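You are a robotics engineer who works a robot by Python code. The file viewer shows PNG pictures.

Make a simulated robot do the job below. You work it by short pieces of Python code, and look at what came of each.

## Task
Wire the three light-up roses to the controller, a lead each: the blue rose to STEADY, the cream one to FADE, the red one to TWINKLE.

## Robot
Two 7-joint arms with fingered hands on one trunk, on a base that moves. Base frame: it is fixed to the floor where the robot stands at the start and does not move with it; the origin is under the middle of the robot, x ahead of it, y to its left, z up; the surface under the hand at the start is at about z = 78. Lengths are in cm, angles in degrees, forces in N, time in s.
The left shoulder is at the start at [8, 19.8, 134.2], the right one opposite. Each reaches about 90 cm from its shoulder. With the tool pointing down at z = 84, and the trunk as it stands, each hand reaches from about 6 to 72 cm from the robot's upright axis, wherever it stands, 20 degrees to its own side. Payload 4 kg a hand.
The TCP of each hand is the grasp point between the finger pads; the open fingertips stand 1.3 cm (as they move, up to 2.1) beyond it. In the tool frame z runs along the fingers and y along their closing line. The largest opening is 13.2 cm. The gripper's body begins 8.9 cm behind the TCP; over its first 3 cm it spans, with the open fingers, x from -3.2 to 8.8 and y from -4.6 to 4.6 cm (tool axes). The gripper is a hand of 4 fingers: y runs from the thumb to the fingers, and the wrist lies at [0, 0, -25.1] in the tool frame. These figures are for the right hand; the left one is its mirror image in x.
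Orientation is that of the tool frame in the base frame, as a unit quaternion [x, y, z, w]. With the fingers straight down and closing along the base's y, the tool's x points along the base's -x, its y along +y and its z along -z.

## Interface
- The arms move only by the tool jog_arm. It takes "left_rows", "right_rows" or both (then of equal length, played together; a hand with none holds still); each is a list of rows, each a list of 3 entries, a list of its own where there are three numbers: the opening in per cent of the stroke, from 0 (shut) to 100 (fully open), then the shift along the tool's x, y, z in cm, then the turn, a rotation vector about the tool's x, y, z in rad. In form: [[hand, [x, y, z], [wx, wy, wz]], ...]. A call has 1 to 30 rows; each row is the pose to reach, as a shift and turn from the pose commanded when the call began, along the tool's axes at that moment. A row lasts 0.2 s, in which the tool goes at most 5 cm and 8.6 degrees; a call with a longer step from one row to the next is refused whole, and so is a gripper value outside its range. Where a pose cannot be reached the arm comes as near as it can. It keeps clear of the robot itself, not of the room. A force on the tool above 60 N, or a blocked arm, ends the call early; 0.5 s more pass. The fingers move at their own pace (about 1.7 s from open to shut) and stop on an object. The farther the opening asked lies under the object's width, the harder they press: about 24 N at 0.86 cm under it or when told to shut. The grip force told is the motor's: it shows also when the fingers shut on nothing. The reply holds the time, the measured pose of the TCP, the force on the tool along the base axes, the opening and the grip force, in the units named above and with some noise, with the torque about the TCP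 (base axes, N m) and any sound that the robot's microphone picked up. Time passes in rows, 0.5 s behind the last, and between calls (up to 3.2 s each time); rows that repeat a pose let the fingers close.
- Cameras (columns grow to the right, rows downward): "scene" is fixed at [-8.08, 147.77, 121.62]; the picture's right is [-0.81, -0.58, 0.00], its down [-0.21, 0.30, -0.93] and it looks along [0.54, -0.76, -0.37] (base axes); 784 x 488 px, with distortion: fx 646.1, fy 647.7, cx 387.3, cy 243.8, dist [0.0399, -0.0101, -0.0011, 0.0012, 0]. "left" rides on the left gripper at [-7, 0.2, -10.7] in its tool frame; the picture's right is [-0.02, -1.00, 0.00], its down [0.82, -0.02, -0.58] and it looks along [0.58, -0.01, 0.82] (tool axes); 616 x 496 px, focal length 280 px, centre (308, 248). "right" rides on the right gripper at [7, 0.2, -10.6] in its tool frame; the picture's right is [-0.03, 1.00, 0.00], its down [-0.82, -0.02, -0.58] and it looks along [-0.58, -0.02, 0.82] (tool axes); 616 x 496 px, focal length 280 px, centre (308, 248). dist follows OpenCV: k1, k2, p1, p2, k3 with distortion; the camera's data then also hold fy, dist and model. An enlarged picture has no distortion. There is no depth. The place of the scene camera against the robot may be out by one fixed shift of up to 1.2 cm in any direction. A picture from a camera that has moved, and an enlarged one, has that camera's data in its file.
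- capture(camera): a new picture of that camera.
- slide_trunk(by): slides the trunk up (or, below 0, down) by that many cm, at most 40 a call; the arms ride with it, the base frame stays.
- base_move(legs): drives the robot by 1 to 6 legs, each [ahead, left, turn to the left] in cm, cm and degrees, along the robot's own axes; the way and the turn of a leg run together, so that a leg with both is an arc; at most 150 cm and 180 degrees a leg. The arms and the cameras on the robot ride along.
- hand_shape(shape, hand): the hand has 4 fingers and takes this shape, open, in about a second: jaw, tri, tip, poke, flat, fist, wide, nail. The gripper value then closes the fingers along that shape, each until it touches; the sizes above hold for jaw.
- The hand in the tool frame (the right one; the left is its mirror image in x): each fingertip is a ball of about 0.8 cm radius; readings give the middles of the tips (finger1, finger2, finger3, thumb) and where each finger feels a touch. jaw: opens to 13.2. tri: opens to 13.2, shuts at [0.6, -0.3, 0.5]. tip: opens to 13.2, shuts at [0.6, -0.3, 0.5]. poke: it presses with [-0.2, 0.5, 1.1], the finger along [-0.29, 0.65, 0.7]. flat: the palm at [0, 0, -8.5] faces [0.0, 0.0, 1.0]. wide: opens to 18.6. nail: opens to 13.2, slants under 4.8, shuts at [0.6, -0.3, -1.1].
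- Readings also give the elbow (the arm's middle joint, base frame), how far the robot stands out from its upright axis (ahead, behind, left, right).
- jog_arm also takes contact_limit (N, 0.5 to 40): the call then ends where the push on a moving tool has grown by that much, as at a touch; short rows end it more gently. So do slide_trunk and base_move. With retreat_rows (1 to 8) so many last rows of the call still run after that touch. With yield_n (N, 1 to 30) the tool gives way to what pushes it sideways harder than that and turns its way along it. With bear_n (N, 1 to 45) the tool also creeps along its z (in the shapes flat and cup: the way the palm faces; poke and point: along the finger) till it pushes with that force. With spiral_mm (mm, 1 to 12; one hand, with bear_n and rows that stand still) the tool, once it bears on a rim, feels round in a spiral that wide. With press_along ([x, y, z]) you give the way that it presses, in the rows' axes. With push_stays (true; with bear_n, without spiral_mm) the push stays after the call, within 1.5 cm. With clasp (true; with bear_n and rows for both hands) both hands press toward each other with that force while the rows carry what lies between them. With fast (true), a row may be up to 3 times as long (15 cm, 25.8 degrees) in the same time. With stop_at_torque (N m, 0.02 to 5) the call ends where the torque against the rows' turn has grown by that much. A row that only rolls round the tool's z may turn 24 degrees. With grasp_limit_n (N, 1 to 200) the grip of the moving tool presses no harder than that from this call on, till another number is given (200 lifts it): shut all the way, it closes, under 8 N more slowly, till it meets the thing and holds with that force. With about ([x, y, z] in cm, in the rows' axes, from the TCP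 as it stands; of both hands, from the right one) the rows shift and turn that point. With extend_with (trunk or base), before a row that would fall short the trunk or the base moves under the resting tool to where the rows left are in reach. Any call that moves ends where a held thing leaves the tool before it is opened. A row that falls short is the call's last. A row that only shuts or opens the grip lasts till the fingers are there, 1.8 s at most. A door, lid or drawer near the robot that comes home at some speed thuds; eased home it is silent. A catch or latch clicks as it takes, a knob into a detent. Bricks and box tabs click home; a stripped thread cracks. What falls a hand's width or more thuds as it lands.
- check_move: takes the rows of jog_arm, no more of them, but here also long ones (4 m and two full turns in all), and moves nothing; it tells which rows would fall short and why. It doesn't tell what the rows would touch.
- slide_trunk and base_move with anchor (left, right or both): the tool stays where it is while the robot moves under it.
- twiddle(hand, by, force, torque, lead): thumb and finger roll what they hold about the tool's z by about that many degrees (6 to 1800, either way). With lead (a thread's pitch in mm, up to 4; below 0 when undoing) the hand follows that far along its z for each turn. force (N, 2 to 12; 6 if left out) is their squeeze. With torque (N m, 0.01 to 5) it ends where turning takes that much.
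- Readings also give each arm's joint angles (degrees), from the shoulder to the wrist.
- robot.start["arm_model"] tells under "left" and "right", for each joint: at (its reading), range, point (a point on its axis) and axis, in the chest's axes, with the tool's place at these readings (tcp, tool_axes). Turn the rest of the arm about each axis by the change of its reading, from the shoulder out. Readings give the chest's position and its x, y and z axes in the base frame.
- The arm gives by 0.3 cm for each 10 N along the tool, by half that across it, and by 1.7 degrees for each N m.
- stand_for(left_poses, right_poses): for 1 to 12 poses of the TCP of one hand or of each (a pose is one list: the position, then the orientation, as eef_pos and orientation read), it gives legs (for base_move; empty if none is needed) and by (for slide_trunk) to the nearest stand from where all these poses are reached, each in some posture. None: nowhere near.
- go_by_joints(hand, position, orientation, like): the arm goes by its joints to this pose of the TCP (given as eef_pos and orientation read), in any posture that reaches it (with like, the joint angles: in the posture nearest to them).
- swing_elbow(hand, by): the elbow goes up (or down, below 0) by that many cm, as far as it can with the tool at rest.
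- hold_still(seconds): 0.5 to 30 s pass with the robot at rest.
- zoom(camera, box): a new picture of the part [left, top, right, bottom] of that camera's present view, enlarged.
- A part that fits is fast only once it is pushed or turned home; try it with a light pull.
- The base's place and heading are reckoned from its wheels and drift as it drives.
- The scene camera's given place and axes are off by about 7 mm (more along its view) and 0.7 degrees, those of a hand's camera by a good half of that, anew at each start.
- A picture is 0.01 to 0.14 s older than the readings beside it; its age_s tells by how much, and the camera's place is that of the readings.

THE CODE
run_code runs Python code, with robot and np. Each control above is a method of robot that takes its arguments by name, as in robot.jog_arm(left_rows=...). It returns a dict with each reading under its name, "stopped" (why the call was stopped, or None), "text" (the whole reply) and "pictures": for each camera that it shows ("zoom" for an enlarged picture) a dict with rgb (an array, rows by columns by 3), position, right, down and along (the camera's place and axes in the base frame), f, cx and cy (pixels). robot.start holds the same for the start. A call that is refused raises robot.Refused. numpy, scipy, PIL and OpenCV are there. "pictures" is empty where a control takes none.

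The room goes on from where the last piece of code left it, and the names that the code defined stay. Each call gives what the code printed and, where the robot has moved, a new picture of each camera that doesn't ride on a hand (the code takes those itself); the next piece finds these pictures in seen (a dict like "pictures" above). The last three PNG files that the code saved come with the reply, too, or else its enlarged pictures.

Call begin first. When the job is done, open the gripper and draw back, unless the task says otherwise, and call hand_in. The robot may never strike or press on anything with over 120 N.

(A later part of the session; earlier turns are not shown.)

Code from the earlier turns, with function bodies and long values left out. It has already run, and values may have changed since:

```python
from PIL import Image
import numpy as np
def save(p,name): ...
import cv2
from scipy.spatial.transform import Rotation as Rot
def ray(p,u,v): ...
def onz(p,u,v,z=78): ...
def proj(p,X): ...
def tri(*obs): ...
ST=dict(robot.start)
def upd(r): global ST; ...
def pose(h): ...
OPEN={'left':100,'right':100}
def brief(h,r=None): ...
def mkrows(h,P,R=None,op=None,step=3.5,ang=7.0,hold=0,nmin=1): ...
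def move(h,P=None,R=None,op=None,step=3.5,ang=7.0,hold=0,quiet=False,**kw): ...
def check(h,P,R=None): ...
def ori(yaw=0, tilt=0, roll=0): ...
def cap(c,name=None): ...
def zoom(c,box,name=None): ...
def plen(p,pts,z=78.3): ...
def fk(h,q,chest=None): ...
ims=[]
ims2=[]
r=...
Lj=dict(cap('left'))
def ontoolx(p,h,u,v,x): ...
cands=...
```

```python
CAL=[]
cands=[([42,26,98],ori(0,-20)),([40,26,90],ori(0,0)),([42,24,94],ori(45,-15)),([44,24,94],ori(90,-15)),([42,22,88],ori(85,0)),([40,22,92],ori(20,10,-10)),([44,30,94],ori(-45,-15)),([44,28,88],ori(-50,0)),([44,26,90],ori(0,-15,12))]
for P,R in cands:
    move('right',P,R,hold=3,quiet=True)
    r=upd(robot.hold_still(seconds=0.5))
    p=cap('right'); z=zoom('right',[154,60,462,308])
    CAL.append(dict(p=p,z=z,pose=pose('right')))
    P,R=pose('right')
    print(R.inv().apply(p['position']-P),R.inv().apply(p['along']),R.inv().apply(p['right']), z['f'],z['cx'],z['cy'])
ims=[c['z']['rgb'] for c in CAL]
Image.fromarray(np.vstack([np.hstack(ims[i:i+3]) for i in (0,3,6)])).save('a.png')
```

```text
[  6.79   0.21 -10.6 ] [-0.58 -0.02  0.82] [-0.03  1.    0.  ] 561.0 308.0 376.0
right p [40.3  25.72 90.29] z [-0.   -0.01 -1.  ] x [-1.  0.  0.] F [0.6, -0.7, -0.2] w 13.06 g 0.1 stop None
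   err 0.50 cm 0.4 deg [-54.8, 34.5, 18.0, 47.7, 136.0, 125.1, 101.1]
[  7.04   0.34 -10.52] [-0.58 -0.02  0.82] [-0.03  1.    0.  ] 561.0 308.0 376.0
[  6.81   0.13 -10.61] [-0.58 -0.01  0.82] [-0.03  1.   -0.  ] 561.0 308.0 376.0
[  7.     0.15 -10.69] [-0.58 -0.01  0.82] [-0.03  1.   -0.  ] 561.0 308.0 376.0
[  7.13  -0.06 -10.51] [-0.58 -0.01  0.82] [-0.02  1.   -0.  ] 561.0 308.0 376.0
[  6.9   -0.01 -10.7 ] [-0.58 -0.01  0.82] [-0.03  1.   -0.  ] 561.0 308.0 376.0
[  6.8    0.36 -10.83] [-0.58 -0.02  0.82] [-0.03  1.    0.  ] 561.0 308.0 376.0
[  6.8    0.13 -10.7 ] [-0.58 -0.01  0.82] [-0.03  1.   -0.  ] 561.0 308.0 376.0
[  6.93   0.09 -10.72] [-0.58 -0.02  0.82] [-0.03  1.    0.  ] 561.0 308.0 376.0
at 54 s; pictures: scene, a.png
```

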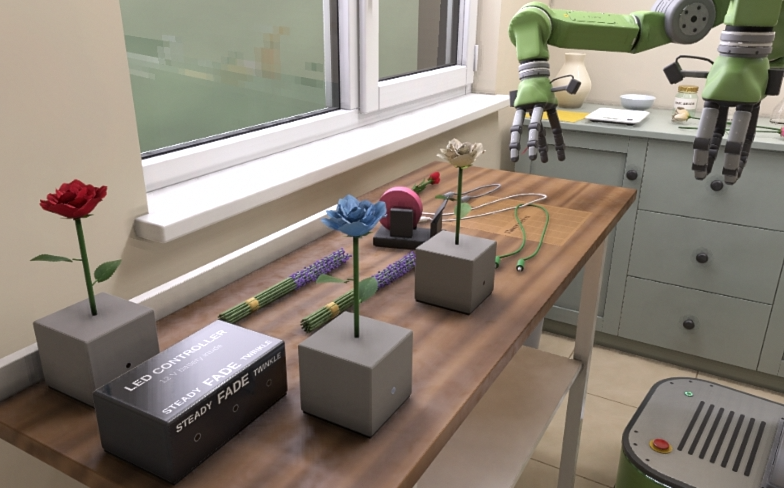

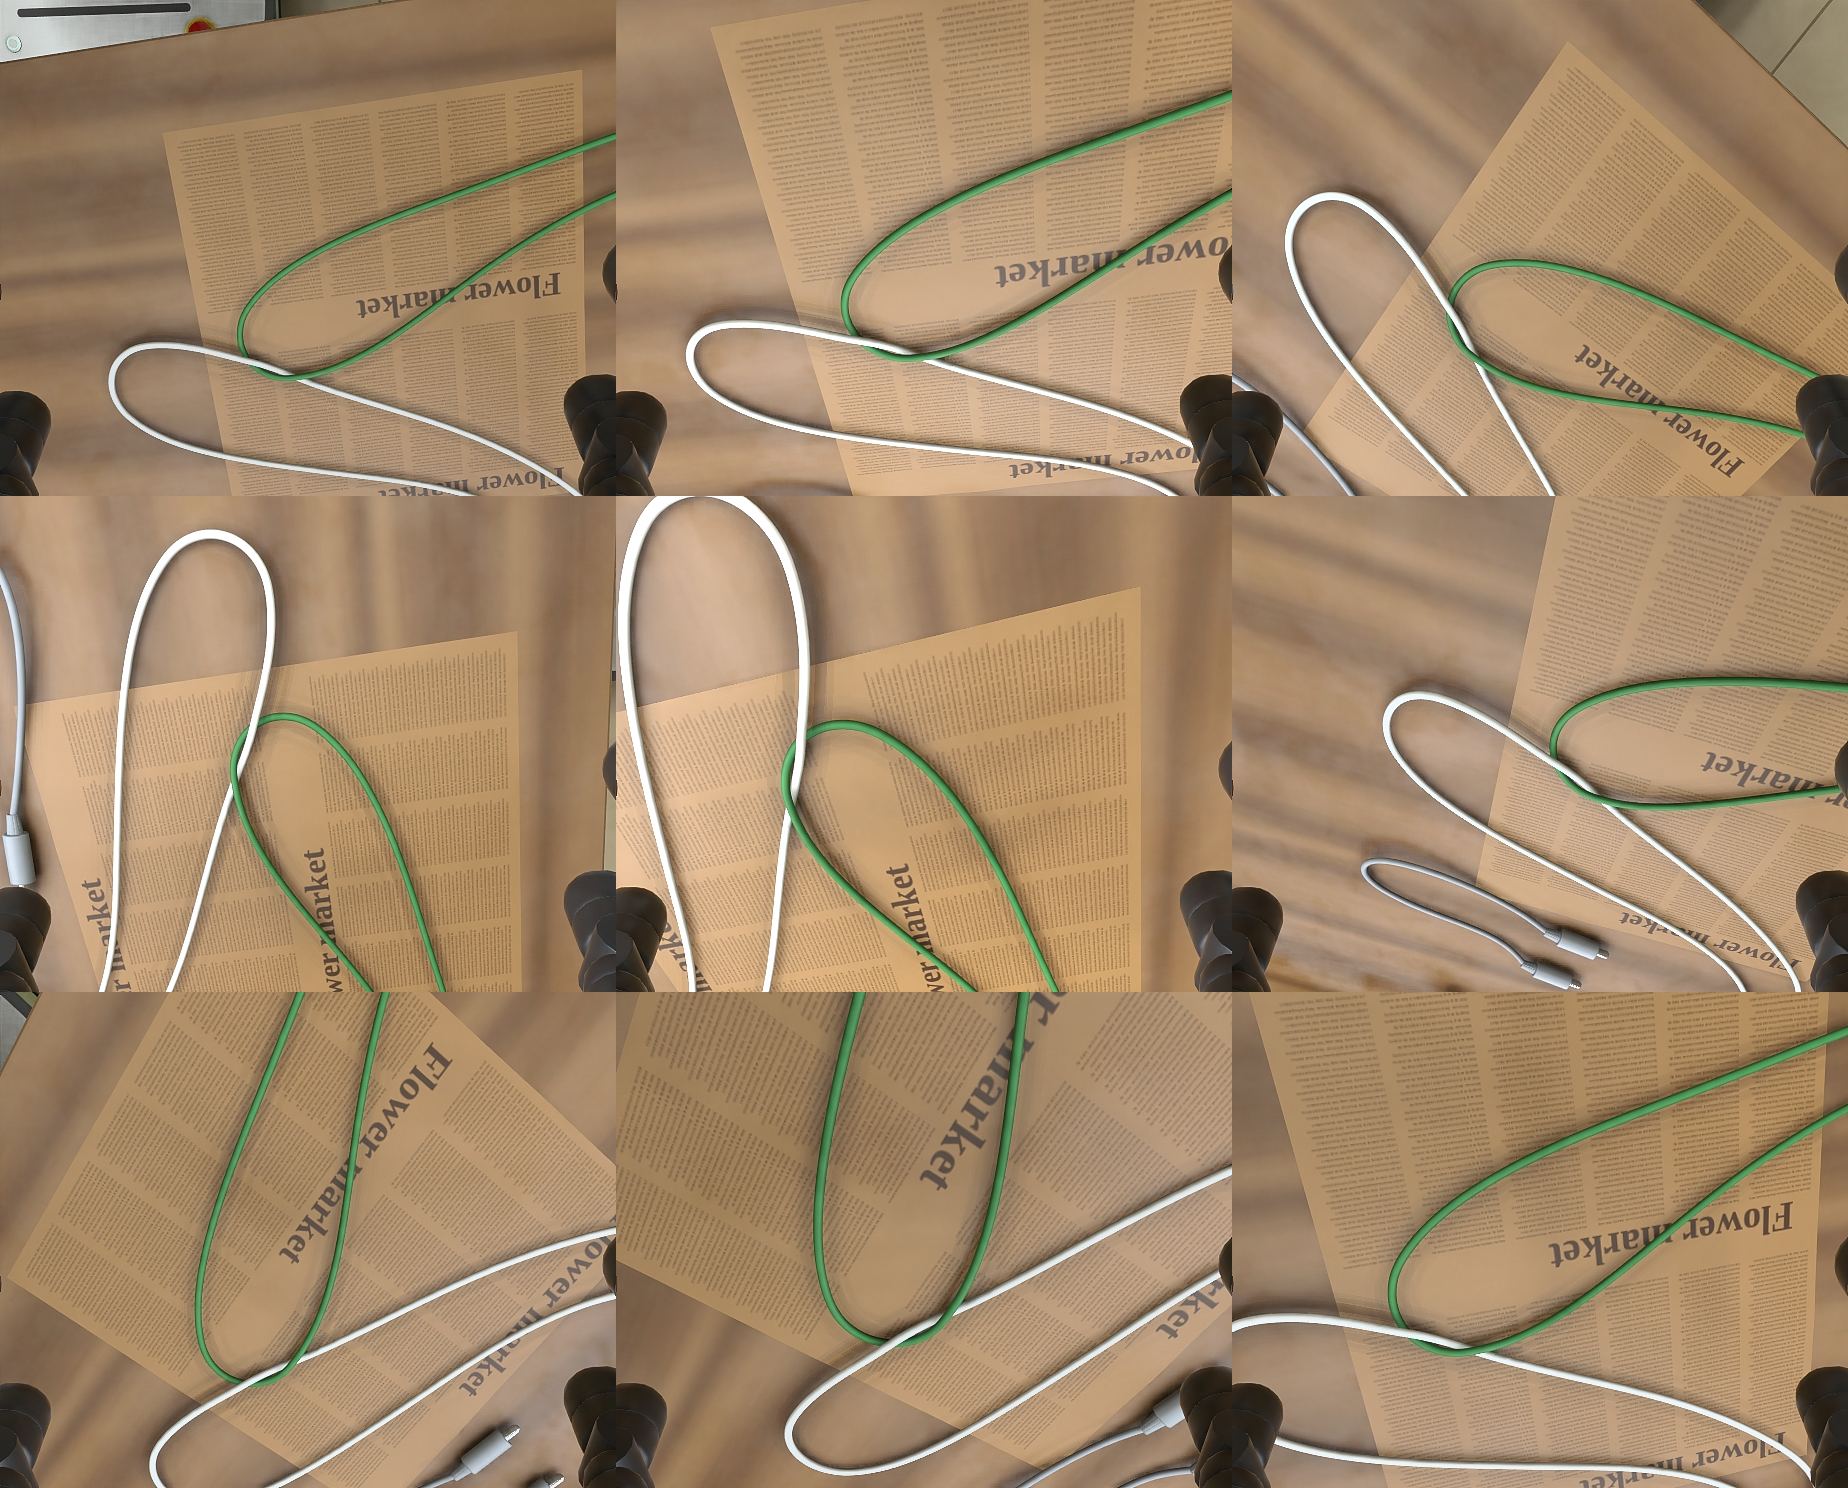

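```python
for i in range(4):
    r=upd(robot.hold_still(seconds=0.5)); p=cap('right'); z=zoom('right',[154,60,462,308])
    print(r['right_eef_pos'],r['right_orientation'],p['position'],z['position'],p['along'].round(4).tolist(),p['right'].round(4).tolist())
for c in CAL: print(c['pose'][0],c['p']['position'],c['z']['position'])
r=robot.capture(camera='right'); print(r.keys())
```

```text
[44.03, 25.91, 89.92] [-0.012, 0.987, 0.104, -0.125] [ 39.99  23.5  101.78] [ 39.99  23.5  101.78] [0.3568, 0.1768, -0.9173] [0.0273, 0.9796, 0.1994]
[44.02, 25.92, 89.92] [-0.012, 0.987, 0.104, -0.125] [ 39.99  23.5  101.78] [ 39.99  23.5  101.78] [0.3568, 0.1768, -0.9173] [0.0273, 0.9796, 0.1994]
[44.02, 25.92, 89.92] [-0.012, 0.987, 0.104, -0.125] [ 39.99  23.5  101.78] [ 39.99  23.5  101.78] [0.3568, 0.1768, -0.9173] [0.0273, 0.9796, 0.1994]
[44.02, 25.92, 89.92] [-0.012, 0.987, 0.104, -0.125] [ 39.99  23.5  101.78] [ 39.99  23.5  101.78] [0.3568, 0.1767, -0.9173] [0.0273, 0.9796, 0.1994]
[41.96 26.03 97.73] [ 39.19  26.19 110.01] [ 39.19  26.19 110.01]
[40.27 25.7  90.3 ] [ 33.25  26.12 100.83] [ 33.25  26.12 100.83]
[41.78 24.07 93.79] [ 38.93  21.4  105.78] [ 38.93  21.4  105.78]
[44.14 24.16 93.92] [ 44.03  20.24 106.08] [ 44.03  20.24 106.08]
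[41.94 22.05 88.22] [41.36 14.91 98.71] [41.36 14.91 98.71]
[39.89 22.03 91.74] [ 31.21  20.57 100.93] [ 31.21  20.57 100.93]
[44.09 29.83 93.99] [ 41.63  32.75 106.2 ] [ 41.63  32.75 106.2 ]
[44.01 28.19 88.13] [39.83 33.44 98.88] [39.83 33.44 98.88]
[44.03 25.91 89.92] [ 39.99  23.49 101.78] [ 39.99  23.49 101.78]
dict_keys(['stopped', 'text', 'taken', 'pictures'])
at 56 s; pictures: scene, 096_zoom.png, 099_zoom.png, 102_zoom.png
```

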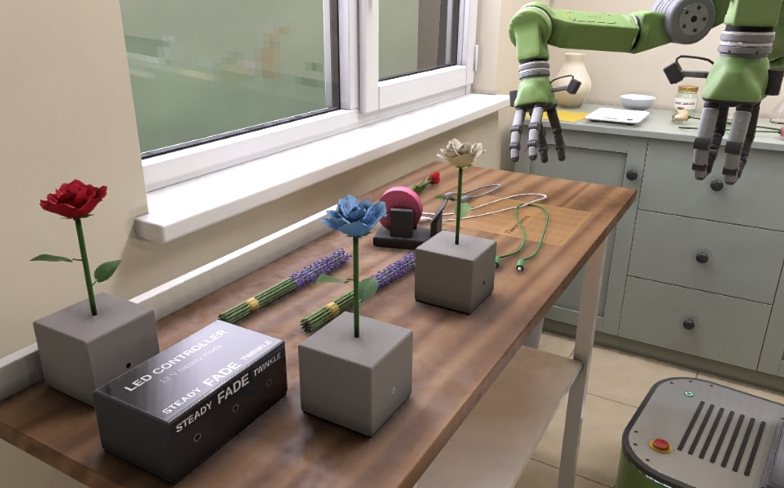

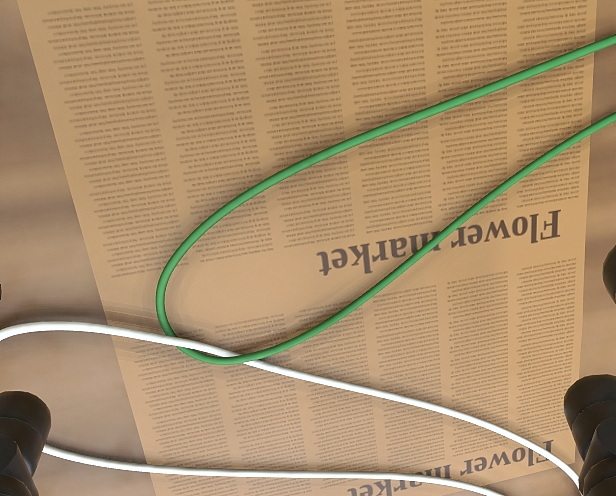

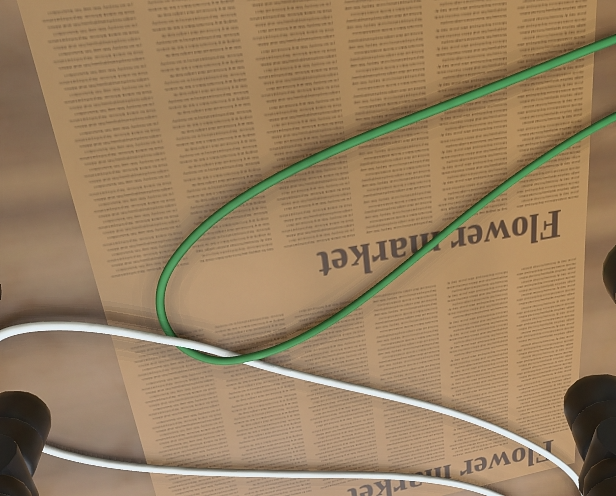

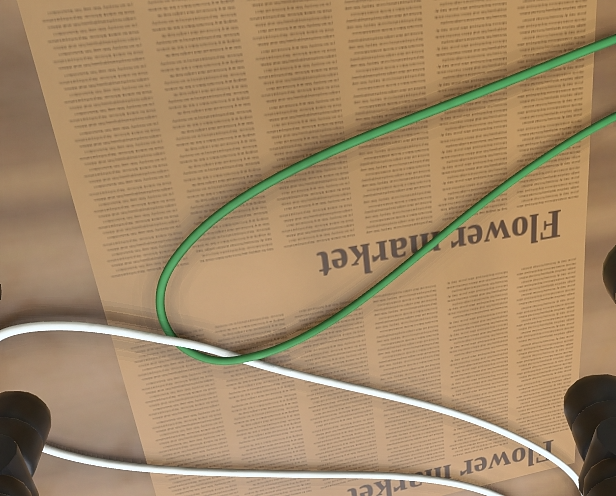

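```python
from scipy.optimize import least_squares
def camR(p):
    M=np.array([p['right'],p['down'],p['along']],float).T
    u,s,vt=np.linalg.svd(M); return u@vt
def ortho(p,x0,x1,y0,y1,res=0.04,z=78.0):
    # top view: picture up = +x, left = +y
    xs=np.arange(x1,x0,-res); ys=np.arange(y1,y0,-res)
    X,Y=np.meshgrid(xs,ys,indexing='ij'); D=np.stack([X,Y,np.full_like(X,z)],-1)-p['position']
    C=D@camR(p); u=p['cx']+p['f']*C[...,0]/C[...,2]; v=p['cy']+p['f']*C[...,1]/C[...,2]
    u[C[...,2]<=0]=-10
    im=cv2.remap(np.asarray(p['rgb']).astype('uint8'),(u-0.5).astype('float32'),(v-0.5).astype('float32'),cv2.INTER_LINEAR)
    return im,u,v
def feats(pics,box,res=0.04,z=78.0,ref=0,half=30,srch=30,thr=0.6,stepf=40):
    O=[ortho(p,*box,res,z) for p in pics]
    G=[];M=[]
    for im,u,v in O:
        g=cv2.cvtColor(im,cv2.COLOR_RGB2GRAY).astype('float32'); g=cv2.GaussianBlur(g,(0,0),2)-cv2.GaussianBlur(g,(0,0),10); G.append(g)
        r_,g_,b_=[im[...,i].astype(int) for i in range(3)]
        M.append((r_>g_+8)&(g_>b_+5)&(r_>60))
    obs=[];H,W=G[0].shape;n=0
    for i in range(half+srch,H-half-srch,stepf):
        for j in range(half+srch,W-half-srch,stepf):
            if M[ref][i-half:i+half,j-half:j+half].mean()<0.97: continue
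            T=G[ref][i-half:i+half,j-half:j+half]
            if T.std()<2: continue
            o=[(ref,O[ref][1][i,j],O[ref][2][i,j])]
            for k in range(len(pics)):
                if k==ref or M[k][i-half:i+half,j-half:j+half].mean()<0.9: continue
                c=cv2.matchTemplate(G[k][i-half-srch:i+half+srch,j-half-srch:j+half+srch],T,cv2.TM_CCOEFF_NORMED)
                a,b=np.unravel_index(c.argmax(),c.shape)
                if c.max()<thr or min(a,b)==0 or max(a,b)==2*srch: continue
                o.append((k,O[k][1][i+a-srch,j+b-srch],O[k][2][i+a-srch,j+b-srch]))
            if len(o)>=3: obs.append(o)
    return obs,O
pics=[c['z'] for c in CAL]
obs,O=feats(pics,(27,58,16,46),ref=8,stepf=25)
print(len(obs),np.bincount([k for o in obs for k,_,_ in o]))
def fitmount(pics,obs,basepose=None):
    RR=[camR(p) for p in pics] ; PP=[np.array(p['position'],float) for p in pics]
    if basepose: RR,PP=basepose
    idx=np.array([(n,k) for n,o in enumerate(obs) for k,_,_ in o]); uv=np.array([(u,v) for o in obs for _,u,v in o])
    f=np.array([pics[k]['f'] for k in idx[:,1]]); c=np.array([(pics[k]['cx'],pics[k]['cy']) for k in idx[:,1]])
    RR=np.array(RR)[idx[:,1]];PP=np.array(PP)[idx[:,1]]
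    def res(x):
        d=np.c_[(uv-c)/f[:,None],np.ones(len(uv))]@Rot.from_rotvec(x[3:6]).as_matrix().T
        d=np.einsum('nij,nj->ni',RR,d); o=PP+RR@x[:3]
        X=(o+d*((x[6]-o[:,2])/d[:,2])[:,None])[:,:2]
        m=np.array([np.bincount(idx[:,0],X[:,a])/np.bincount(idx[:,0]) for a in (0,1)]).T
        return (X-m[idx[:,0]]).ravel()
    s=least_squares(res,[0,0,0,0,0,0,78],loss='soft_l1',f_scale=0.05)
    r=res(s.x).reshape(-1,2)
    print('t',s.x[:3],'rot deg',np.degrees(s.x[3:6]),'z',s.x[6],'med res',np.median(np.abs(r)),'before',np.median(np.abs(res(np.array([0,0,0,0,0,0,78.])))))
    print(np.array([np.median(r[idx[:,1]==k],0) for k in range(len(pics))]).T)
    return s.x
xm=fitmount(pics,obs)
tc=np.mean([c['pose'][1].inv().apply(c['z']['position']-c['pose'][0]) for c in CAL],0)
Rc=Rot.from_matrix([c['pose'][1].inv().as_matrix()@camR(c['z']) for c in CAL]).mean()
print(tc)
xm2=fitmount(pics,obs,([ (c['pose'][1]*Rc).as_matrix() for c in CAL],[c['pose'][0]+c['pose'][1].apply(tc) for c in CAL]))
```

```text
167 [162 133 124 120 117 107 158 103 167]
t [ 0.18 -0.33  0.16] rot deg [-0.   -0.05  0.11] z 77.89948292873804 med res 0.0349066431146241 before 0.10666666666667624
[[-0.05 -0.08  0.01 -0.    0.08  0.04  0.05 -0.01 -0.01]
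 [-0.01  0.06  0.01  0.05 -0.04  0.01 -0.01 -0.03 -0.01]]
[  6.91   0.15 -10.65]
t [-0.07 -0.36  0.43] rot deg [-0.16  0.51  0.49] z 78.29155217915628 med res 0.048604205985053994 before 0.16470652695461752
[[-0.04  0.1   0.02  0.01 -0.03 -0.08 -0.   -0.05  0.05]
 [ 0.01 -0.11 -0.06  0.01  0.01  0.03 -0.03  0.11  0.04]]
at 56 s; pictures: none, as the robot has not moved
```

```python
MOUNT={'right':xm[:6].copy(),'left':np.zeros(6)}
ZT=77.9
def fix(p,c):
    if c=='scene': return p
    q=dict(p); R=camR(p); x=MOUNT[c]
    q['position']=np.array(p['position'])+R@x[:3]; R2=R@Rot.from_rotvec(x[3:6]).as_matrix()
    q['right'],q['down'],q['along']=R2[:,0],R2[:,1],R2[:,2]; q['raw']=(np.array(p['position']),R); return q
def cap(c,name=None):
    p=fix(robot.capture(camera=c)['pictures'][c],c)
    if name: save(p,name)
    return p
def zoom(c,box,name=None):
    p=fix(robot.zoom(camera=c,box=[int(b) for b in box])['pictures']['zoom'],c)
    if name: save(p,name)
    return p
def zoomat(c,X,w=110,name=None,p=None):
    if p is None: p=cap(c)
    u,v=proj(p,X); H,W=p['rgb'].shape[:2]; h=w*H/W
    u=min(max(u,w/2),W-w/2); v=min(max(v,h/2),H-h/2)
    return zoom(c,[round(u-w/2),round(v-h/2),round(u+w/2),round(v+h/2)],name)
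move('right',[44,30,100],ori(0,-15))
r=upd(robot.slide_trunk(by=7)); brief('right'); print(ST['trunk travel left (down, up)'])
print(check('right',[48,42,108],ori(0,-15)))
move('right',[48,42,108],ori(0,-15))
R1=cap('right','r.png')
Z1=zoomat('right',[57,42,78],150,'z1.png',R1)
```

```text
right p [44.03 28.97 97.77] z [-0.26  0.04 -0.96] x [-0.96 -0.01  0.26] F [0.7, -0.3, -0.1] w 13.06 g 0.0 stop None
   err 2.46 cm 2.7 deg [-48.1, 78.9, -7.3, 13.2, 155.6, 113.7, 99.9]
right p [ 43.92  29.01 104.62] z [-0.26  0.04 -0.96] x [-0.97 -0.01  0.26] F [-0.3, 0.0, 0.4] w 13.06 g 0.1 stop None
[-81.5, 2.5]
right hand would fall short: row 1, 2, 3, 4, 5, 6 (row 1: the arm is stretched; short by 2.1 cm and 0.0 degrees; no clear posture reaches the last pose from here; it does with the base 14.1 cm ahead and 14.1 to the left; with extend_with the robot looks for a place from which the rows are in reach)
right fingertips at the last pose, as now bent (base frame): [[46.2, 49.2, 108.2], [49.7, 49.2, 107.2], [49.7, 34.5, 107.2], [46.2, 34.5, 108.1]]
right p [ 44.19  29.16 104.71] z [-0.26  0.05 -0.96] x [-0.97 -0.02  0.26] F [0.5, -0.6, -0.4] w 13.06 g 0.1 stop None
   err 13.79 cm 2.8 deg [-48.2, 79.0, -8.2, 15.6, 154.5, 115.9, 99.2]
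at 59 s; pictures: scene, r.png, z1.png
```

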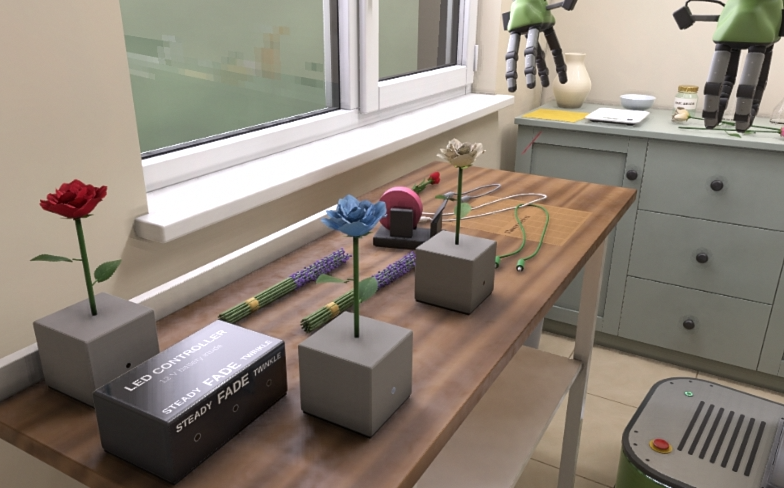

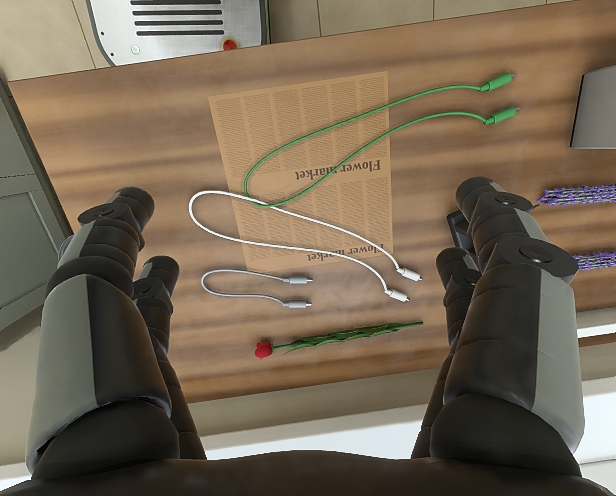

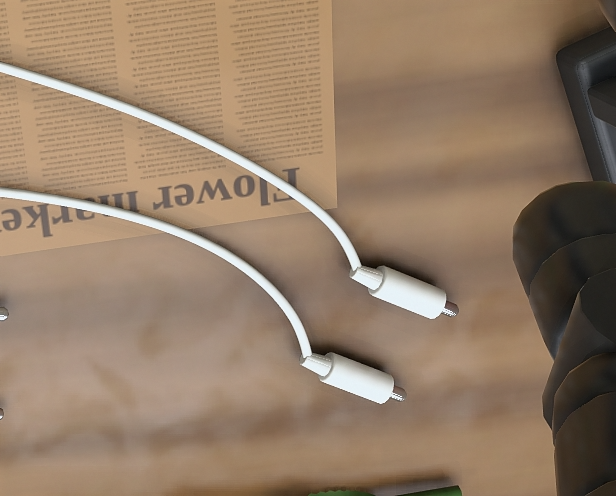

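```python
e1,e2=onz(R1,8,82,ZT),onz(R1,600,6,ZT); print(e1,e2,np.degrees(np.arctan2(-(e2-e1)[0],(e2-e1)[1])))
print('white',[onz(Z1,u,v,78.5) for u,v in [(353,274),(459,311),(302,362),(406,397)]])
print('tape',onz(R1,447,214,79))
for P,R in [([45,0,110],ori(0,0)),([45,0,112],ori(0,15)),([50,0,112],ori(0,0)),([45,10,110],ori(0,0))]:
    print(check('right',P,R).split('\n')[0])
```

```text
[32.09 -4.08 77.9 ] [25.64 64.82 77.9 ] 5.352920366011192
white [array([57.88, 43.62, 78.5 ]), array([59.58, 47.77, 78.5 ]), array([61.46, 41.97, 78.5 ]), array([63.18, 46.12, 78.5 ])]
tape [49.38 49.78 79.  ]
every row is in reach
every row is in reach
every row is in reach
every row is in reach
at 59 s; pictures: scene
```

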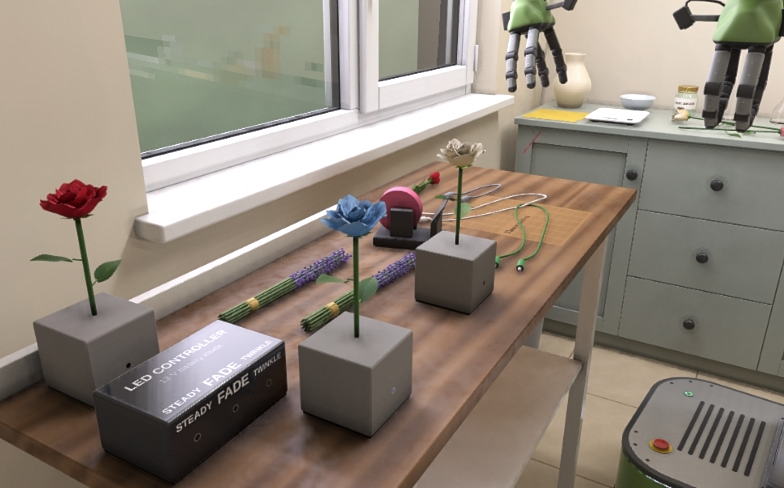

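```python
move('right',[45,0,112],ori(0,0))
print(check('left',[0,42,103]).split('\n')[0])
move('left',[0,42,103])
r=upd(robot.base_move(legs=[[-3,0,5.35]])); print(r['stopped'],ST['robot x, y, heading'],ST['stands out'])
r=upd(robot.base_move(legs=[[0,75,0]])); print(r['stopped'],ST['robot x, y, heading'],ST['stands out']); brief('right')
R2=cap('right','r.png'); cap('left','l.png')
```

```text
right p [ 44.63   2.51 111.33] z [-0.02  0.01 -1.  ] x [-1.    0.    0.02] F [0.1, -0.4, 0.9] w 13.06 g 0.1 stop None
   err 2.62 cm 1.2 deg [-30.7, -10.1, 88.9, 38.1, 108.8, 161.9, 48.9]
left hand would fall short: row 6 (row 6: joint 1 at its end (1 is at the shoulder); short by 1.5 cm and 0.0 degrees; no clear posture reaches the last pose from here; it does with the base -7.1 cm ahead and 7.1 to the left; it does with the tool turned by [-11.0, 11.0, 0.0] degrees about the base axes; with extend_with the robot looks for a place from which the rows are in reach)
left p [  1.16  43.04 103.29] z [ 0.  0. -1.] x [-1.  0.  0.] F [-1.1, 0.2, 0.0] w 1.21 g 0.1 stop None
   err 1.58 cm 0.2 deg [107.0, -54.4, 74.0, 97.1, 69.1, -158.0, 51.9]
None [-2.79, -0.12, 5.3] [50.8, 27.5, 49.3, 28.9]
None [-9.97, 74.6, 5.4] [51.2, 27.5, 49.4, 28.6]
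right p [ 34.16  81.62 111.44] z [-0.02  0.   -1.  ] x [-1.   -0.09  0.02] F [-0.5, -0.8, -0.2] w 13.06 g 0.0 stop None
at 69 s; pictures: scene, r.png, l.png
```

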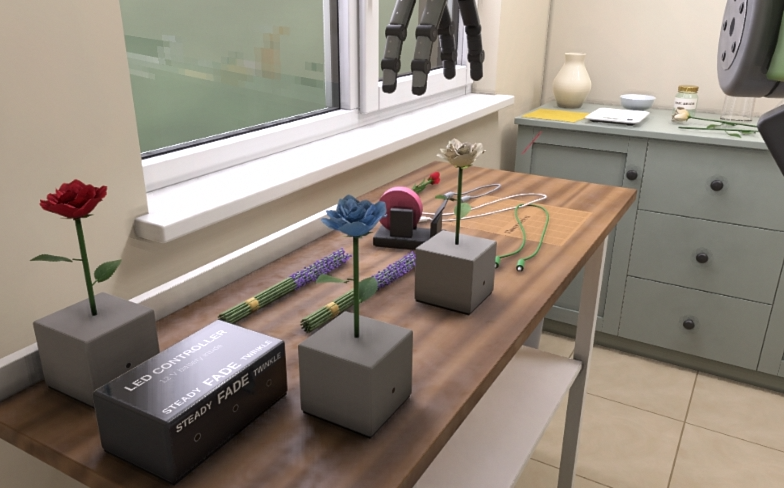

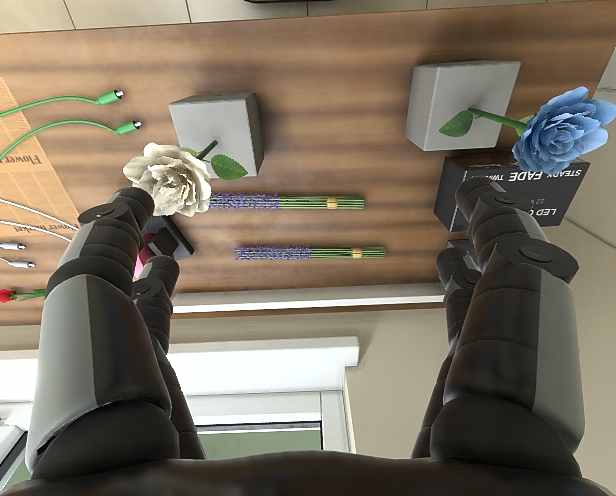

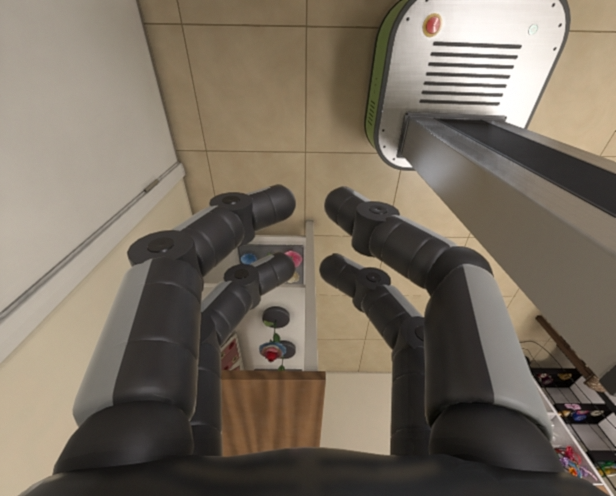

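```python
Lp=cap('left'); print('wall',onz(Lp,192,215,0),onz(Lp,142,10,0))
print('base corners',onz(Lp,380,150,30),onz(Lp,410,5,30))
print('green plugs',onz(R2,124,93,78.5),onz(R2,141,124,78.5))
r=upd(robot.base_move(legs=[[0,18,0]])); print(r['stopped'],ST['robot x, y, heading'],ST['stands out']); brief('right')
print(check('right',[42,110,111],ori(5,-12)))
```

```text
wall [-73.55 164.46   0.  ] [ -1.88 171.34   0.  ]
base corners [-27.29  95.07  30.  ] [ 5.06 96.84 30.  ]
green plugs [32.97 56.8  78.5 ] [36.79 58.05 78.5 ]
None [-11.89, 92.61, 5.4] [51.2, 27.5, 49.4, 28.7]
right p [ 32.37  99.67 111.39] z [-0.02  0.   -1.  ] x [-1.   -0.1   0.02] F [0.8, -0.3, -0.3] w 13.06 g 0.1 stop None
every row is in reach
right fingertips at the last pose, as now bent (base frame): [[39.5, 117.1, 110.9], [43.1, 117.4, 110.2], [44.3, 102.8, 110.1], [40.8, 102.5, 110.9]]
at 71 s; pictures: scene
```

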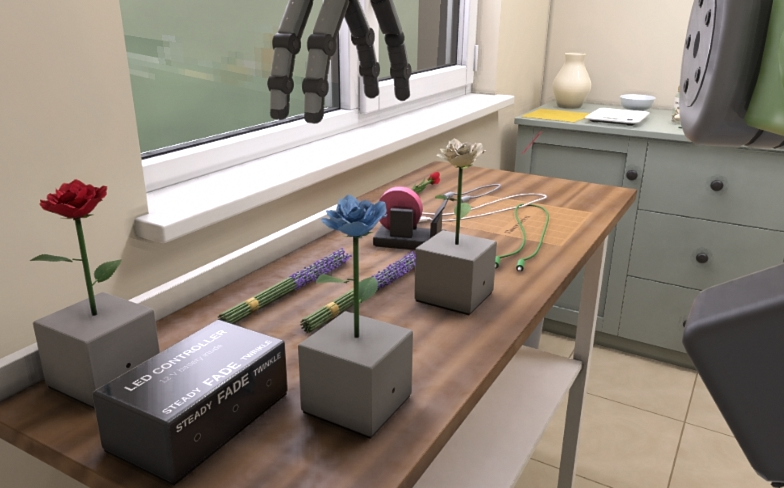

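```python
move('right',[44,110,111],ori(5,-12))
Ra=cap('right','r.png')
Za=zoom('right',[178,60,438,330],'z1.png')
print(check('right',[24,108,110],ori(5,0)))
move('right',[24,108,110],ori(5,0))
Rb=cap('right'); Zb=zoom('right',[158,90,458,330],'z2.png')
print(ST['right_elbow'])
```

```text
right p [ 43.8  110.08 111.15] z [-0.21 -0.02 -0.98] x [-0.97 -0.09  0.21] F [0.2, 0.7, 0.1] w 13.06 g 0.1 stop None
   err 0.26 cm 0.3 deg [-30.0, 60.9, 19.5, 17.3, 133.9, 138.2, 69.1]
every row is in reach
right fingertips at the last pose, as now bent (base frame): [[21.8, 115.1, 109.3], [25.4, 115.4, 109.3], [26.6, 100.8, 109.3], [23.1, 100.5, 109.3]]
right p [ 24.14 108.19 109.86] z [ 0.  0. -1.] x [-1.   -0.08 -0.  ] F [0.1, 0.2, -0.2] w 13.06 g 0.1 stop None
   err 0.27 cm 0.4 deg [-47.3, -10.7, 83.0, 44.3, 111.0, 158.1, 69.3]
[6.35, 84.91, 124.47]
at 75 s; pictures: scene, r.png, z1.png, z2.png
```

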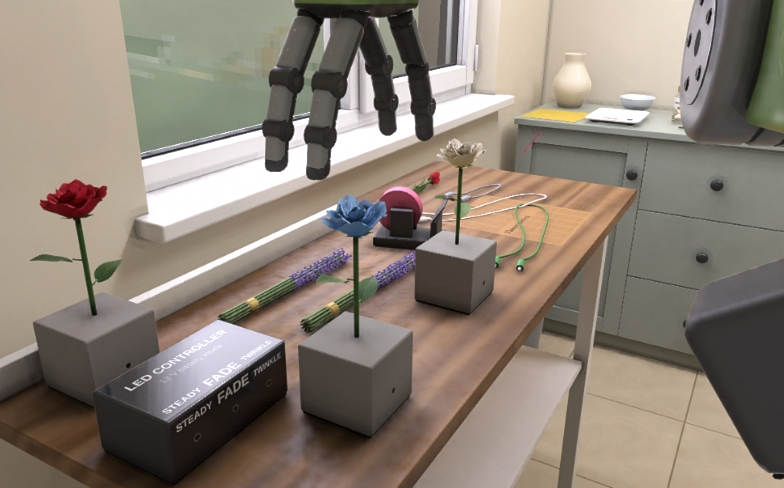

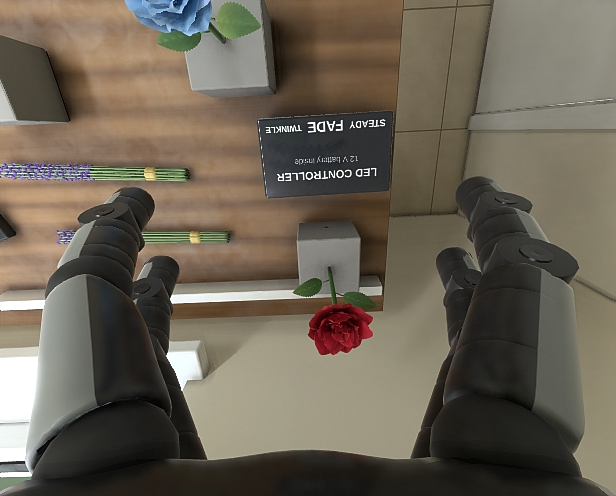

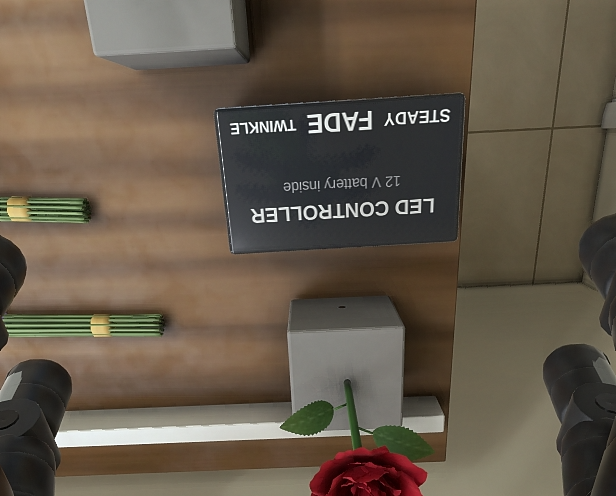

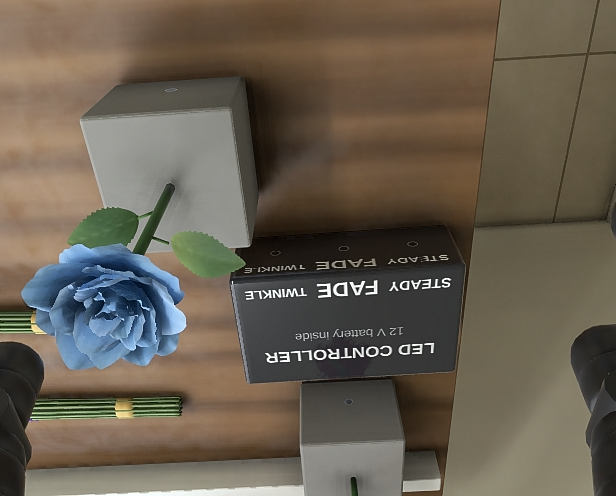

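```python
T={'ctrl top FR':((216,108),(231,279)),'ctrl top FL':((465,94),(466,263)),'ctrl top BR':((231,254),(248,384)),'ctrl top BL':((459,240),(456,371)),
'red sock':((342,307),(348.5,402)),'red top FR':((287,332),(300,445)),'red top FL':((405,327),(405,440)),'red stem':((347,381),(353,479))}
for k,(a,b) in T.items(): print(k,*tri((Za,*a),(Zb,*b)))
for k,a,z in [('blue top FR',(80,119),86.6),('blue top FL',(232,106),86.6),('blue top BL',(251,247),86.6),('blue bottom FL',(246,77),78.2),('blue bottom FR',(117,86),78.2),('blue stem',(170,187),86.6),('ctrl bottom FL',(447,225),78.2)]: print(k,onz(Zb,*a,z))
print('blue BL',onz(Za,236,49,86.6),onz(Za,249,61,78.2),'red bottom',onz(Za,292,299,78.2),onz(Za,388,296,78.2),'upstand',onz(Za,250,405,ZT),'table left',onz(Za,475,10,ZT),onz(Za,447,455,ZT))
print('leaf',tri((Ra,261,27),(Zb,245,265)),tri((Ra,220,5),(Zb,172,240)), 'blossom edge',onz(Zb,187,322,100),onz(Zb,22,295,100),onz(Zb,100,245,100),onz(Zb,100,368,100))
print('red blossom',onz(Ra,307,330,100),onz(Ra,372,330,100),onz(Ra,340,304,100),onz(Ra,340,355,100),'leaves',onz(Za,279,427,93),onz(Za,433,452,93))
for n,uv in [('TW',(275.5,252.5)),('FA',(344.5,248)),('ST',(413,244)),('blue',(171,90))]: print(n,[onz(Zb,*uv,z) for z in (80.5,81,81.5)])
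```

```text
ctrl top FR [ 38.69 103.53  84.37] [0.07 0.07]
ctrl top FL [ 36.68 120.23  84.08] [0.07 0.07]
ctrl top BR [ 48.59 104.65  84.42] [0.08 0.08]
ctrl top BL [ 46.4  121.48  84.35] [0.01 0.01]
red sock [ 53.36 113.61  80.96] [0.02 0.02]
red top FR [ 54.03 109.18  85.84] [0.06 0.06]
red top FL [ 53.03 118.14  85.77] [0.01 0.01]
red stem [ 57.72 114.11  86.23] [0.02 0.02]
blue top FR [27.19 95.6  86.6 ]
blue top FL [ 26.04 104.24  86.6 ]
blue top BL [ 34.84 105.24  86.6 ]
blue bottom FL [ 26.32 104.28  78.2 ]
blue bottom FR [27.35 95.42 78.2 ]
blue stem [ 31.   100.35  86.6 ]
ctrl bottom FL [ 36.55 120.08  78.2 ]
blue BL [ 35.36 105.06  86.6 ] [ 35.16 104.94  78.2 ] red bottom [ 53.84 109.26  78.2 ] [ 52.96 117.88  78.2 ] upstand [ 65.23 105.71  77.9 ] table left [ 30.67 121.51  77.9 ] [ 69.75 126.26  77.9 ]
leaf (array([ 31.92, 105.45,  94.13]), array([0.11, 0.11])) (array([ 30.68, 101.97,  94.08]), array([0.04, 0.04])) blossom edge [ 31.45 103.63 100.  ] [ 30.43  96.94 100.  ] [ 27.95 100.51 100.  ] [ 34.2   99.53 100.  ]
red blossom [ 57.96 110.94 100.  ] [ 57.51 117.45 100.  ] [ 54.65 113.9  100.  ] [ 60.97 114.61 100.  ] leaves [ 58.08 109.08  93.  ] [ 59.34 119.72  93.  ]
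TW [array([ 38.46, 106.62,  80.5 ]), array([ 38.19, 106.64,  81.  ]), array([ 37.92, 106.66,  81.5 ])]
FA [array([ 37.8 , 111.91,  80.5 ]), array([ 37.54, 111.86,  81.  ]), array([ 37.27, 111.82,  81.5 ])]
ST [array([ 37.19, 117.12,  80.5 ]), array([ 36.94, 117.01,  81.  ]), array([ 36.68, 116.89,  81.5 ])]
blue [array([26.86, 99.59, 80.5 ]), array([26.74, 99.7 , 81.  ]), array([26.61, 99.81, 81.5 ])]
at 75 s; pictures: none, as the robot has not moved
```

```python
for n,uv in [('lav1',(210,202)),('lav1',(365,202)),('lav2',(235,253)),('lav2',(385,253)),('cream top FR',(170,103)),('cream top FL',(246,98))]: print(n,onz(R2,*uv,79 if n[0]=='l' else 85.9))
print('lav ends',onz(Za,92,210,79),onz(Za,165,325,79))
RZ180=Rot.from_euler('z',180,degrees=True)
def oriL(yaw=0,tilt=0,roll=0): return ori(yaw,tilt,roll)*RZ180
def rel(v):
    x,y,h=ST['robot x, y, heading']; return Rot.from_euler('z',h,degrees=True).apply(v)+[x,y,0]
ROSES={'cream':np.array([35.9,70.0,100.]),'blue':np.array([31.0,100.3,100.]),'red':np.array([57.7,114.1,100.])}
def segd(a,b,p):
    t=np.clip((p-a)@(b-a)/((b-a)@(b-a)),0,1); return np.linalg.norm(a+t*(b-a)-p)
def clear(h):
    tcp,R,pts=fk(h,ST[h+'_joint angles']); out={}
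    for k,p in ROSES.items():
        out[k]=(round(min(segd(pts[2],pts[3],p)-7,segd(pts[3],pts[5],p)-5.5)-3.5,1), round(segd(pts[5],tcp-R[:,2]*9,p)-3.5-3.5,1))
    print(h,'clear(arm,hand)',{k:(float(a),float(b)) for k,(a,b) in out.items()},'elbow',pts[3])
print(check('right',rel([24,-24,106]),ori(5,0)).split('\n')[0])
move('right',rel([26,-5,108]),ori(5,0)); move('right',rel([24,-28,106]),ori(5,0)); clear('right')
print(check('left',rel([22,40,106]),ori(-85,0)).split('\n')[0])
```

```text
lav1 [48.19 66.48 79.  ]
lav1 [46.55 92.12 79.  ]
lav2 [58.34 69.78 79.  ]
lav2 [56.58 97.71 79.  ]
cream top FR [32.7  65.91 85.9 ]
cream top FL [31.63 74.6  85.9 ]
lav ends [47.   92.29 79.  ] [56.84 97.92 79.  ]
right hand would fall short: row 5, 6 (row 5: joint 2, 6 at its end (1 is at the shoulder); short by 6.5 cm and 0.0 degrees; no clear posture reaches the last pose from here; it does with the base -7.1 cm ahead and -7.1 to the left; it does with the tool turned by [-10.0, -12.0, 0.0] degrees about the base axes; with extend_with the robot looks for a place from which the rows are in reach)
right p [ 14.57  89.92 107.83] z [ 0.  0. -1.] x [-1.   -0.09 -0.  ] F [-0.2, 0.2, 0.3] w 13.06 g 0.0 stop None
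   err 0.25 cm 0.3 deg [-38.6, -67.5, 90.1, 95.4, 107.4, 162.3, 56.4]
right p [ 14.77  89.99 107.84] z [ 0.  0. -1.] x [-1.   -0.09 -0.  ] F [0.5, 0.2, 0.1] w 13.06 g 0.0 stop None
   err 23.08 cm 0.2 deg [-38.6, -67.2, 90.4, 94.7, 107.3, 162.3, 56.4]
right clear(arm,hand) {'cream': (33.7, 26.7), 'blue': (29.3, 18.7), 'red': (50.5, 45.2)} elbow [ -6.04  69.91 121.84]
left hand would fall short: row 6 (row 6: the arm would meet the robot's body; short by 1.3 cm and 6.0 degrees; no clear posture reaches the last pose from here; it does with the base 10.0 cm ahead and 0.0 to the left; it does with the tool turned by [11.0, -10.0, 0.0] degrees about the base axes; with extend_with the robot looks for a place from which the rows are in reach)
at 78 s; pictures: scene
```

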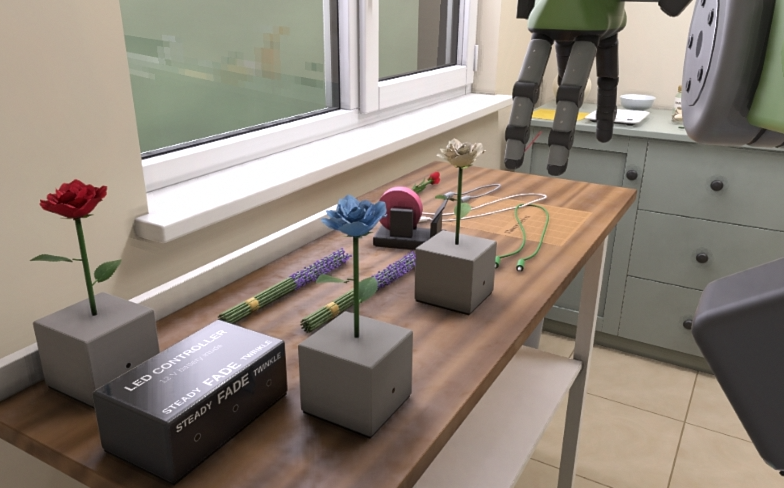

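```python
for P in [[33,-10,107],[35,-22,107],[28,-40,106],[16,-46,106]]:
    move('right',rel(P),ori(5,0),quiet=True)
brief('right'); print(ST['right_joint angles'],ST['stands out'])
move('left',rel([14,47,104]),ori(-40,0),quiet=True)
move('left',rel([27,41,105]),ori(-110,0),quiet=True)
move('left',rel([37,26,106]),oriL(5,0)); clear('left')
cap('left','l.png'); print(ST['chest position'],ST['trunk travel left (down, up)'])
```

```text
right p [ 24.71  73.57 107.23] z [-0. -0. -1.] x [-1.   -0.09  0.  ] F [-0.1, -0.2, -0.3] w 13.06 g 0.1 stop None
   err 18.86 cm 0.2 deg [5.7, -59.9, 94.0, 83.2, 108.2, 161.1, 13.0]
right p [ 24.7   73.57 107.23] z [-0. -0. -1.] x [-1.   -0.09  0.  ] F [0.4, -0.4, 0.4] w 13.06 g 0.0 stop None
   err 30.10 cm 0.2 deg [5.7, -59.9, 94.0, 83.2, 108.1, 161.1, 13.0]
right p [ 24.7   73.57 107.23] z [-0. -0. -1.] x [-1.   -0.09  0.  ] F [0.4, -0.4, 0.4] w 13.06 g 0.0 stop None
[5.7, -59.9, 94.0, 83.2, 108.1, 161.1, 13.0] [39.9, 27.5, 49.1, 30.8]
left p [  8.13 136.78 104.98] z [ 0.  0. -1.] x [0.08 1.   0.  ] F [-0.7, 0.1, -0.4] w 1.21 g 0.1 stop None
   err 3.12 cm 15.4 deg [54.4, -50.5, 80.7, 87.3, 71.9, -161.4, 7.3]
left p [  8.13 136.76 104.98] z [ 0.  0. -1.] x [0.08 1.   0.  ] F [-1.1, 0.1, 0.7] w 1.21 g 0.1 stop None
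   err 20.66 cm 80.4 deg [54.4, -50.5, 80.7, 87.3, 72.0, -161.4, 7.3]
left clear(arm,hand) {'cream': (52.1, 66.7), 'blue': (33.1, 38.3), 'red': (53.1, 49.3)} elbow [ -6.38 111.93 119.19]
[-11.62, 92.84, 142.54] [-83.3, 0.7]
at 86 s; pictures: scene, l.png
```

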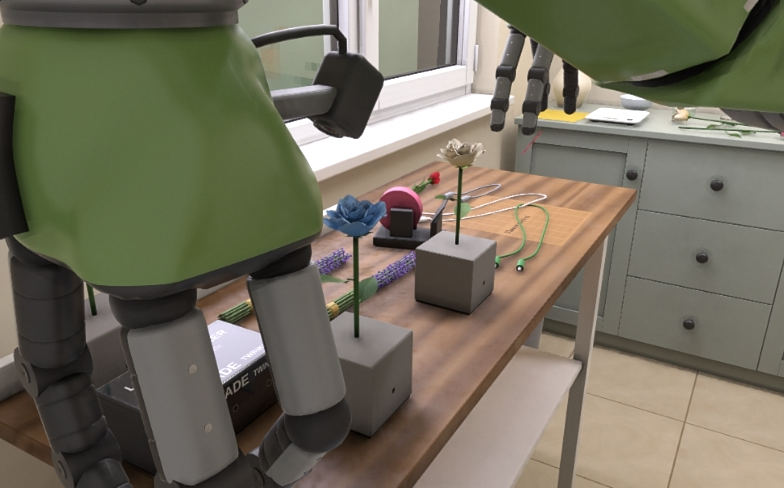

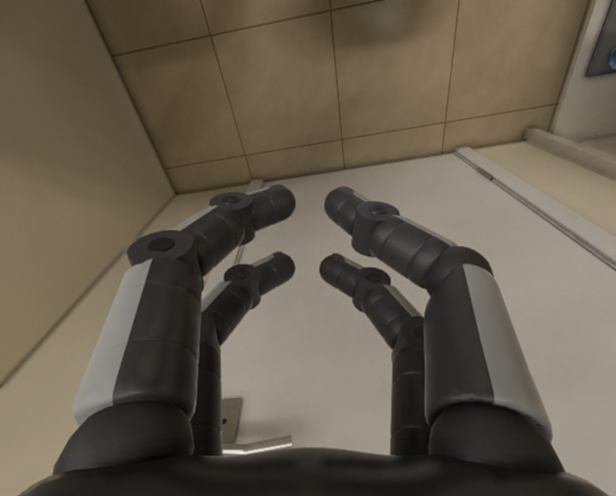

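```python
print(check('right',rel([28,-40,106]),ori(5,0)).split('\n')[0])
print(check('right',rel([28,-40,100]),ori(5,0)).split('\n')[0])
print(check('right',rel([30,-40,106]),ori(-20,25)).split('\n')[0])
print(check('left',rel([37,26,106]),oriL(5,0)).split('\n')[0])
print(check('left',rel([37,26,106]),oriL(5,25)).split('\n')[0])
print(check('left',rel([33,38,100]),oriL(60,10)).split('\n')[0])
```

```text
right hand would fall short: row 1, 2, 3, 4, 5, 6 (row 1: the arm would meet the robot's body; short by 3.2 cm and 0.0 degrees; no clear posture reaches the last pose from here; it does with the base 10.0 cm ahead and 0.0 to the left; it does with the tool turned by [-15.0, -1.0, 0.0] degrees about the base axes; with extend_with the robot looks for a place from which the rows are in reach)
right hand would fall short: row 1, 2, 3, 4, 5, 6 (row 1: the arm would meet the robot's body; short by 3.2 cm and 0.0 degrees; another posture of the arm reaches the last pose; with extend_with the robot looks for a place from which the rows are in reach)
right hand would fall short: row 1, 2, 3, 4, 5, 6 (row 1: the arm would meet the robot's body; short by 2.9 cm and 6.0 degrees; another posture of the arm reaches the last pose; with extend_with the robot looks for a place from which the rows are in reach)
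left hand would fall short: row 1, 2, 3, 4, 5, 6 (row 1: the arm would meet the robot's body; short by 3.4 cm and 14.0 degrees; no clear posture reaches the last pose from here; it does with the base 7.1 cm ahead and 7.1 to the left; it does with the tool turned by [15.0, 1.0, 0.0] degrees about the base axes; with extend_with the robot looks for a place from which the rows are in reach)
left hand would fall short: row 1, 2, 3, 4, 5, 6 (row 1: the arm would meet the robot's body; short by 3.4 cm and 14.0 degrees; another posture of the arm reaches the last pose; with extend_with the robot looks for a place from which the rows are in reach)
left hand would fall short: row 1, 2, 3, 4, 5, 6 (row 1: the arm would meet the robot's body; short by 1.8 cm and 5.0 degrees; another posture of the arm reaches the last pose; with extend_with the robot looks for a place from which the rows are in reach)
at 86 s; pictures: scene
```

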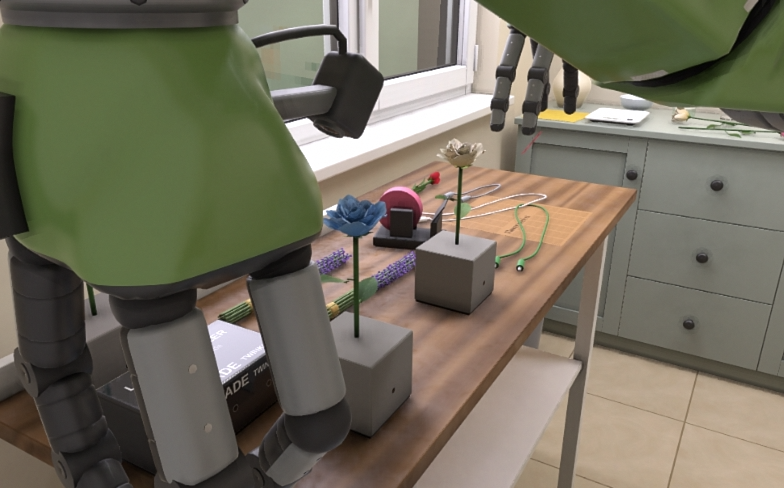

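```python
def safe(h,P,R=None,**kw):
    t=check(h,P,R).split('\n')[0]
    if 'every row' not in t: print('NO:',t); return False
    r=move(h,P,R,**kw); return not r['stopped']
p,_=pose('right')
safe('right',p+[-1,0,-9],ori(5,5),quiet=True) and safe('right',rel([28,-42,97]),ori(-10,5),quiet=True) and safe('right',rel([14,-48,97]),ori(-30,5))
p,R=pose('left')
safe('left',p+[3,0,-7],None,quiet=True) and safe('left',rel([30,36,98]),oriL(45,8),quiet=True) and safe('left',rel([36,24,98]),oriL(5,10))
clear('left'); print(ST['stands out'])
cap('left','l.png');
```

```text
right p [23.85 73.41 98.11] z [ 0.09  0.01 -1.  ] x [-0.99 -0.09 -0.09] F [-1.0, 0.0, -0.2] w 13.06 g 0.1 stop stopped in row 1 (right hand): the arm was blocked (arm near the robot's body); the commanded pose is now the measured one
   err 20.40 cm 15.0 deg [7.0, -43.5, 51.6, 107.4, 124.3, 143.1, 27.4]
left p [ 11.37 136.6   98.01] z [ 0.    0.01 -1.  ] x [0.12 0.99 0.01] F [0.4, 0.0, 0.7] w 1.21 g 0.1 stop stopped in row 2 (left hand): the arm was blocked (arm near the robot's body); the commanded pose is now the measured one
   err 6.24 cm 38.7 deg [48.3, -42.0, 67.0, 88.0, 59.5, -147.4, -1.1]
left clear(arm,hand) {'cream': (51.0, 64.1), 'blue': (31.2, 34.7), 'red': (47.5, 44.9)} elbow [ -6.15 112.39 114.71]
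[37.1, 27.5, 46.6, 30.9]
at 90 s; pictures: scene, l.png
```

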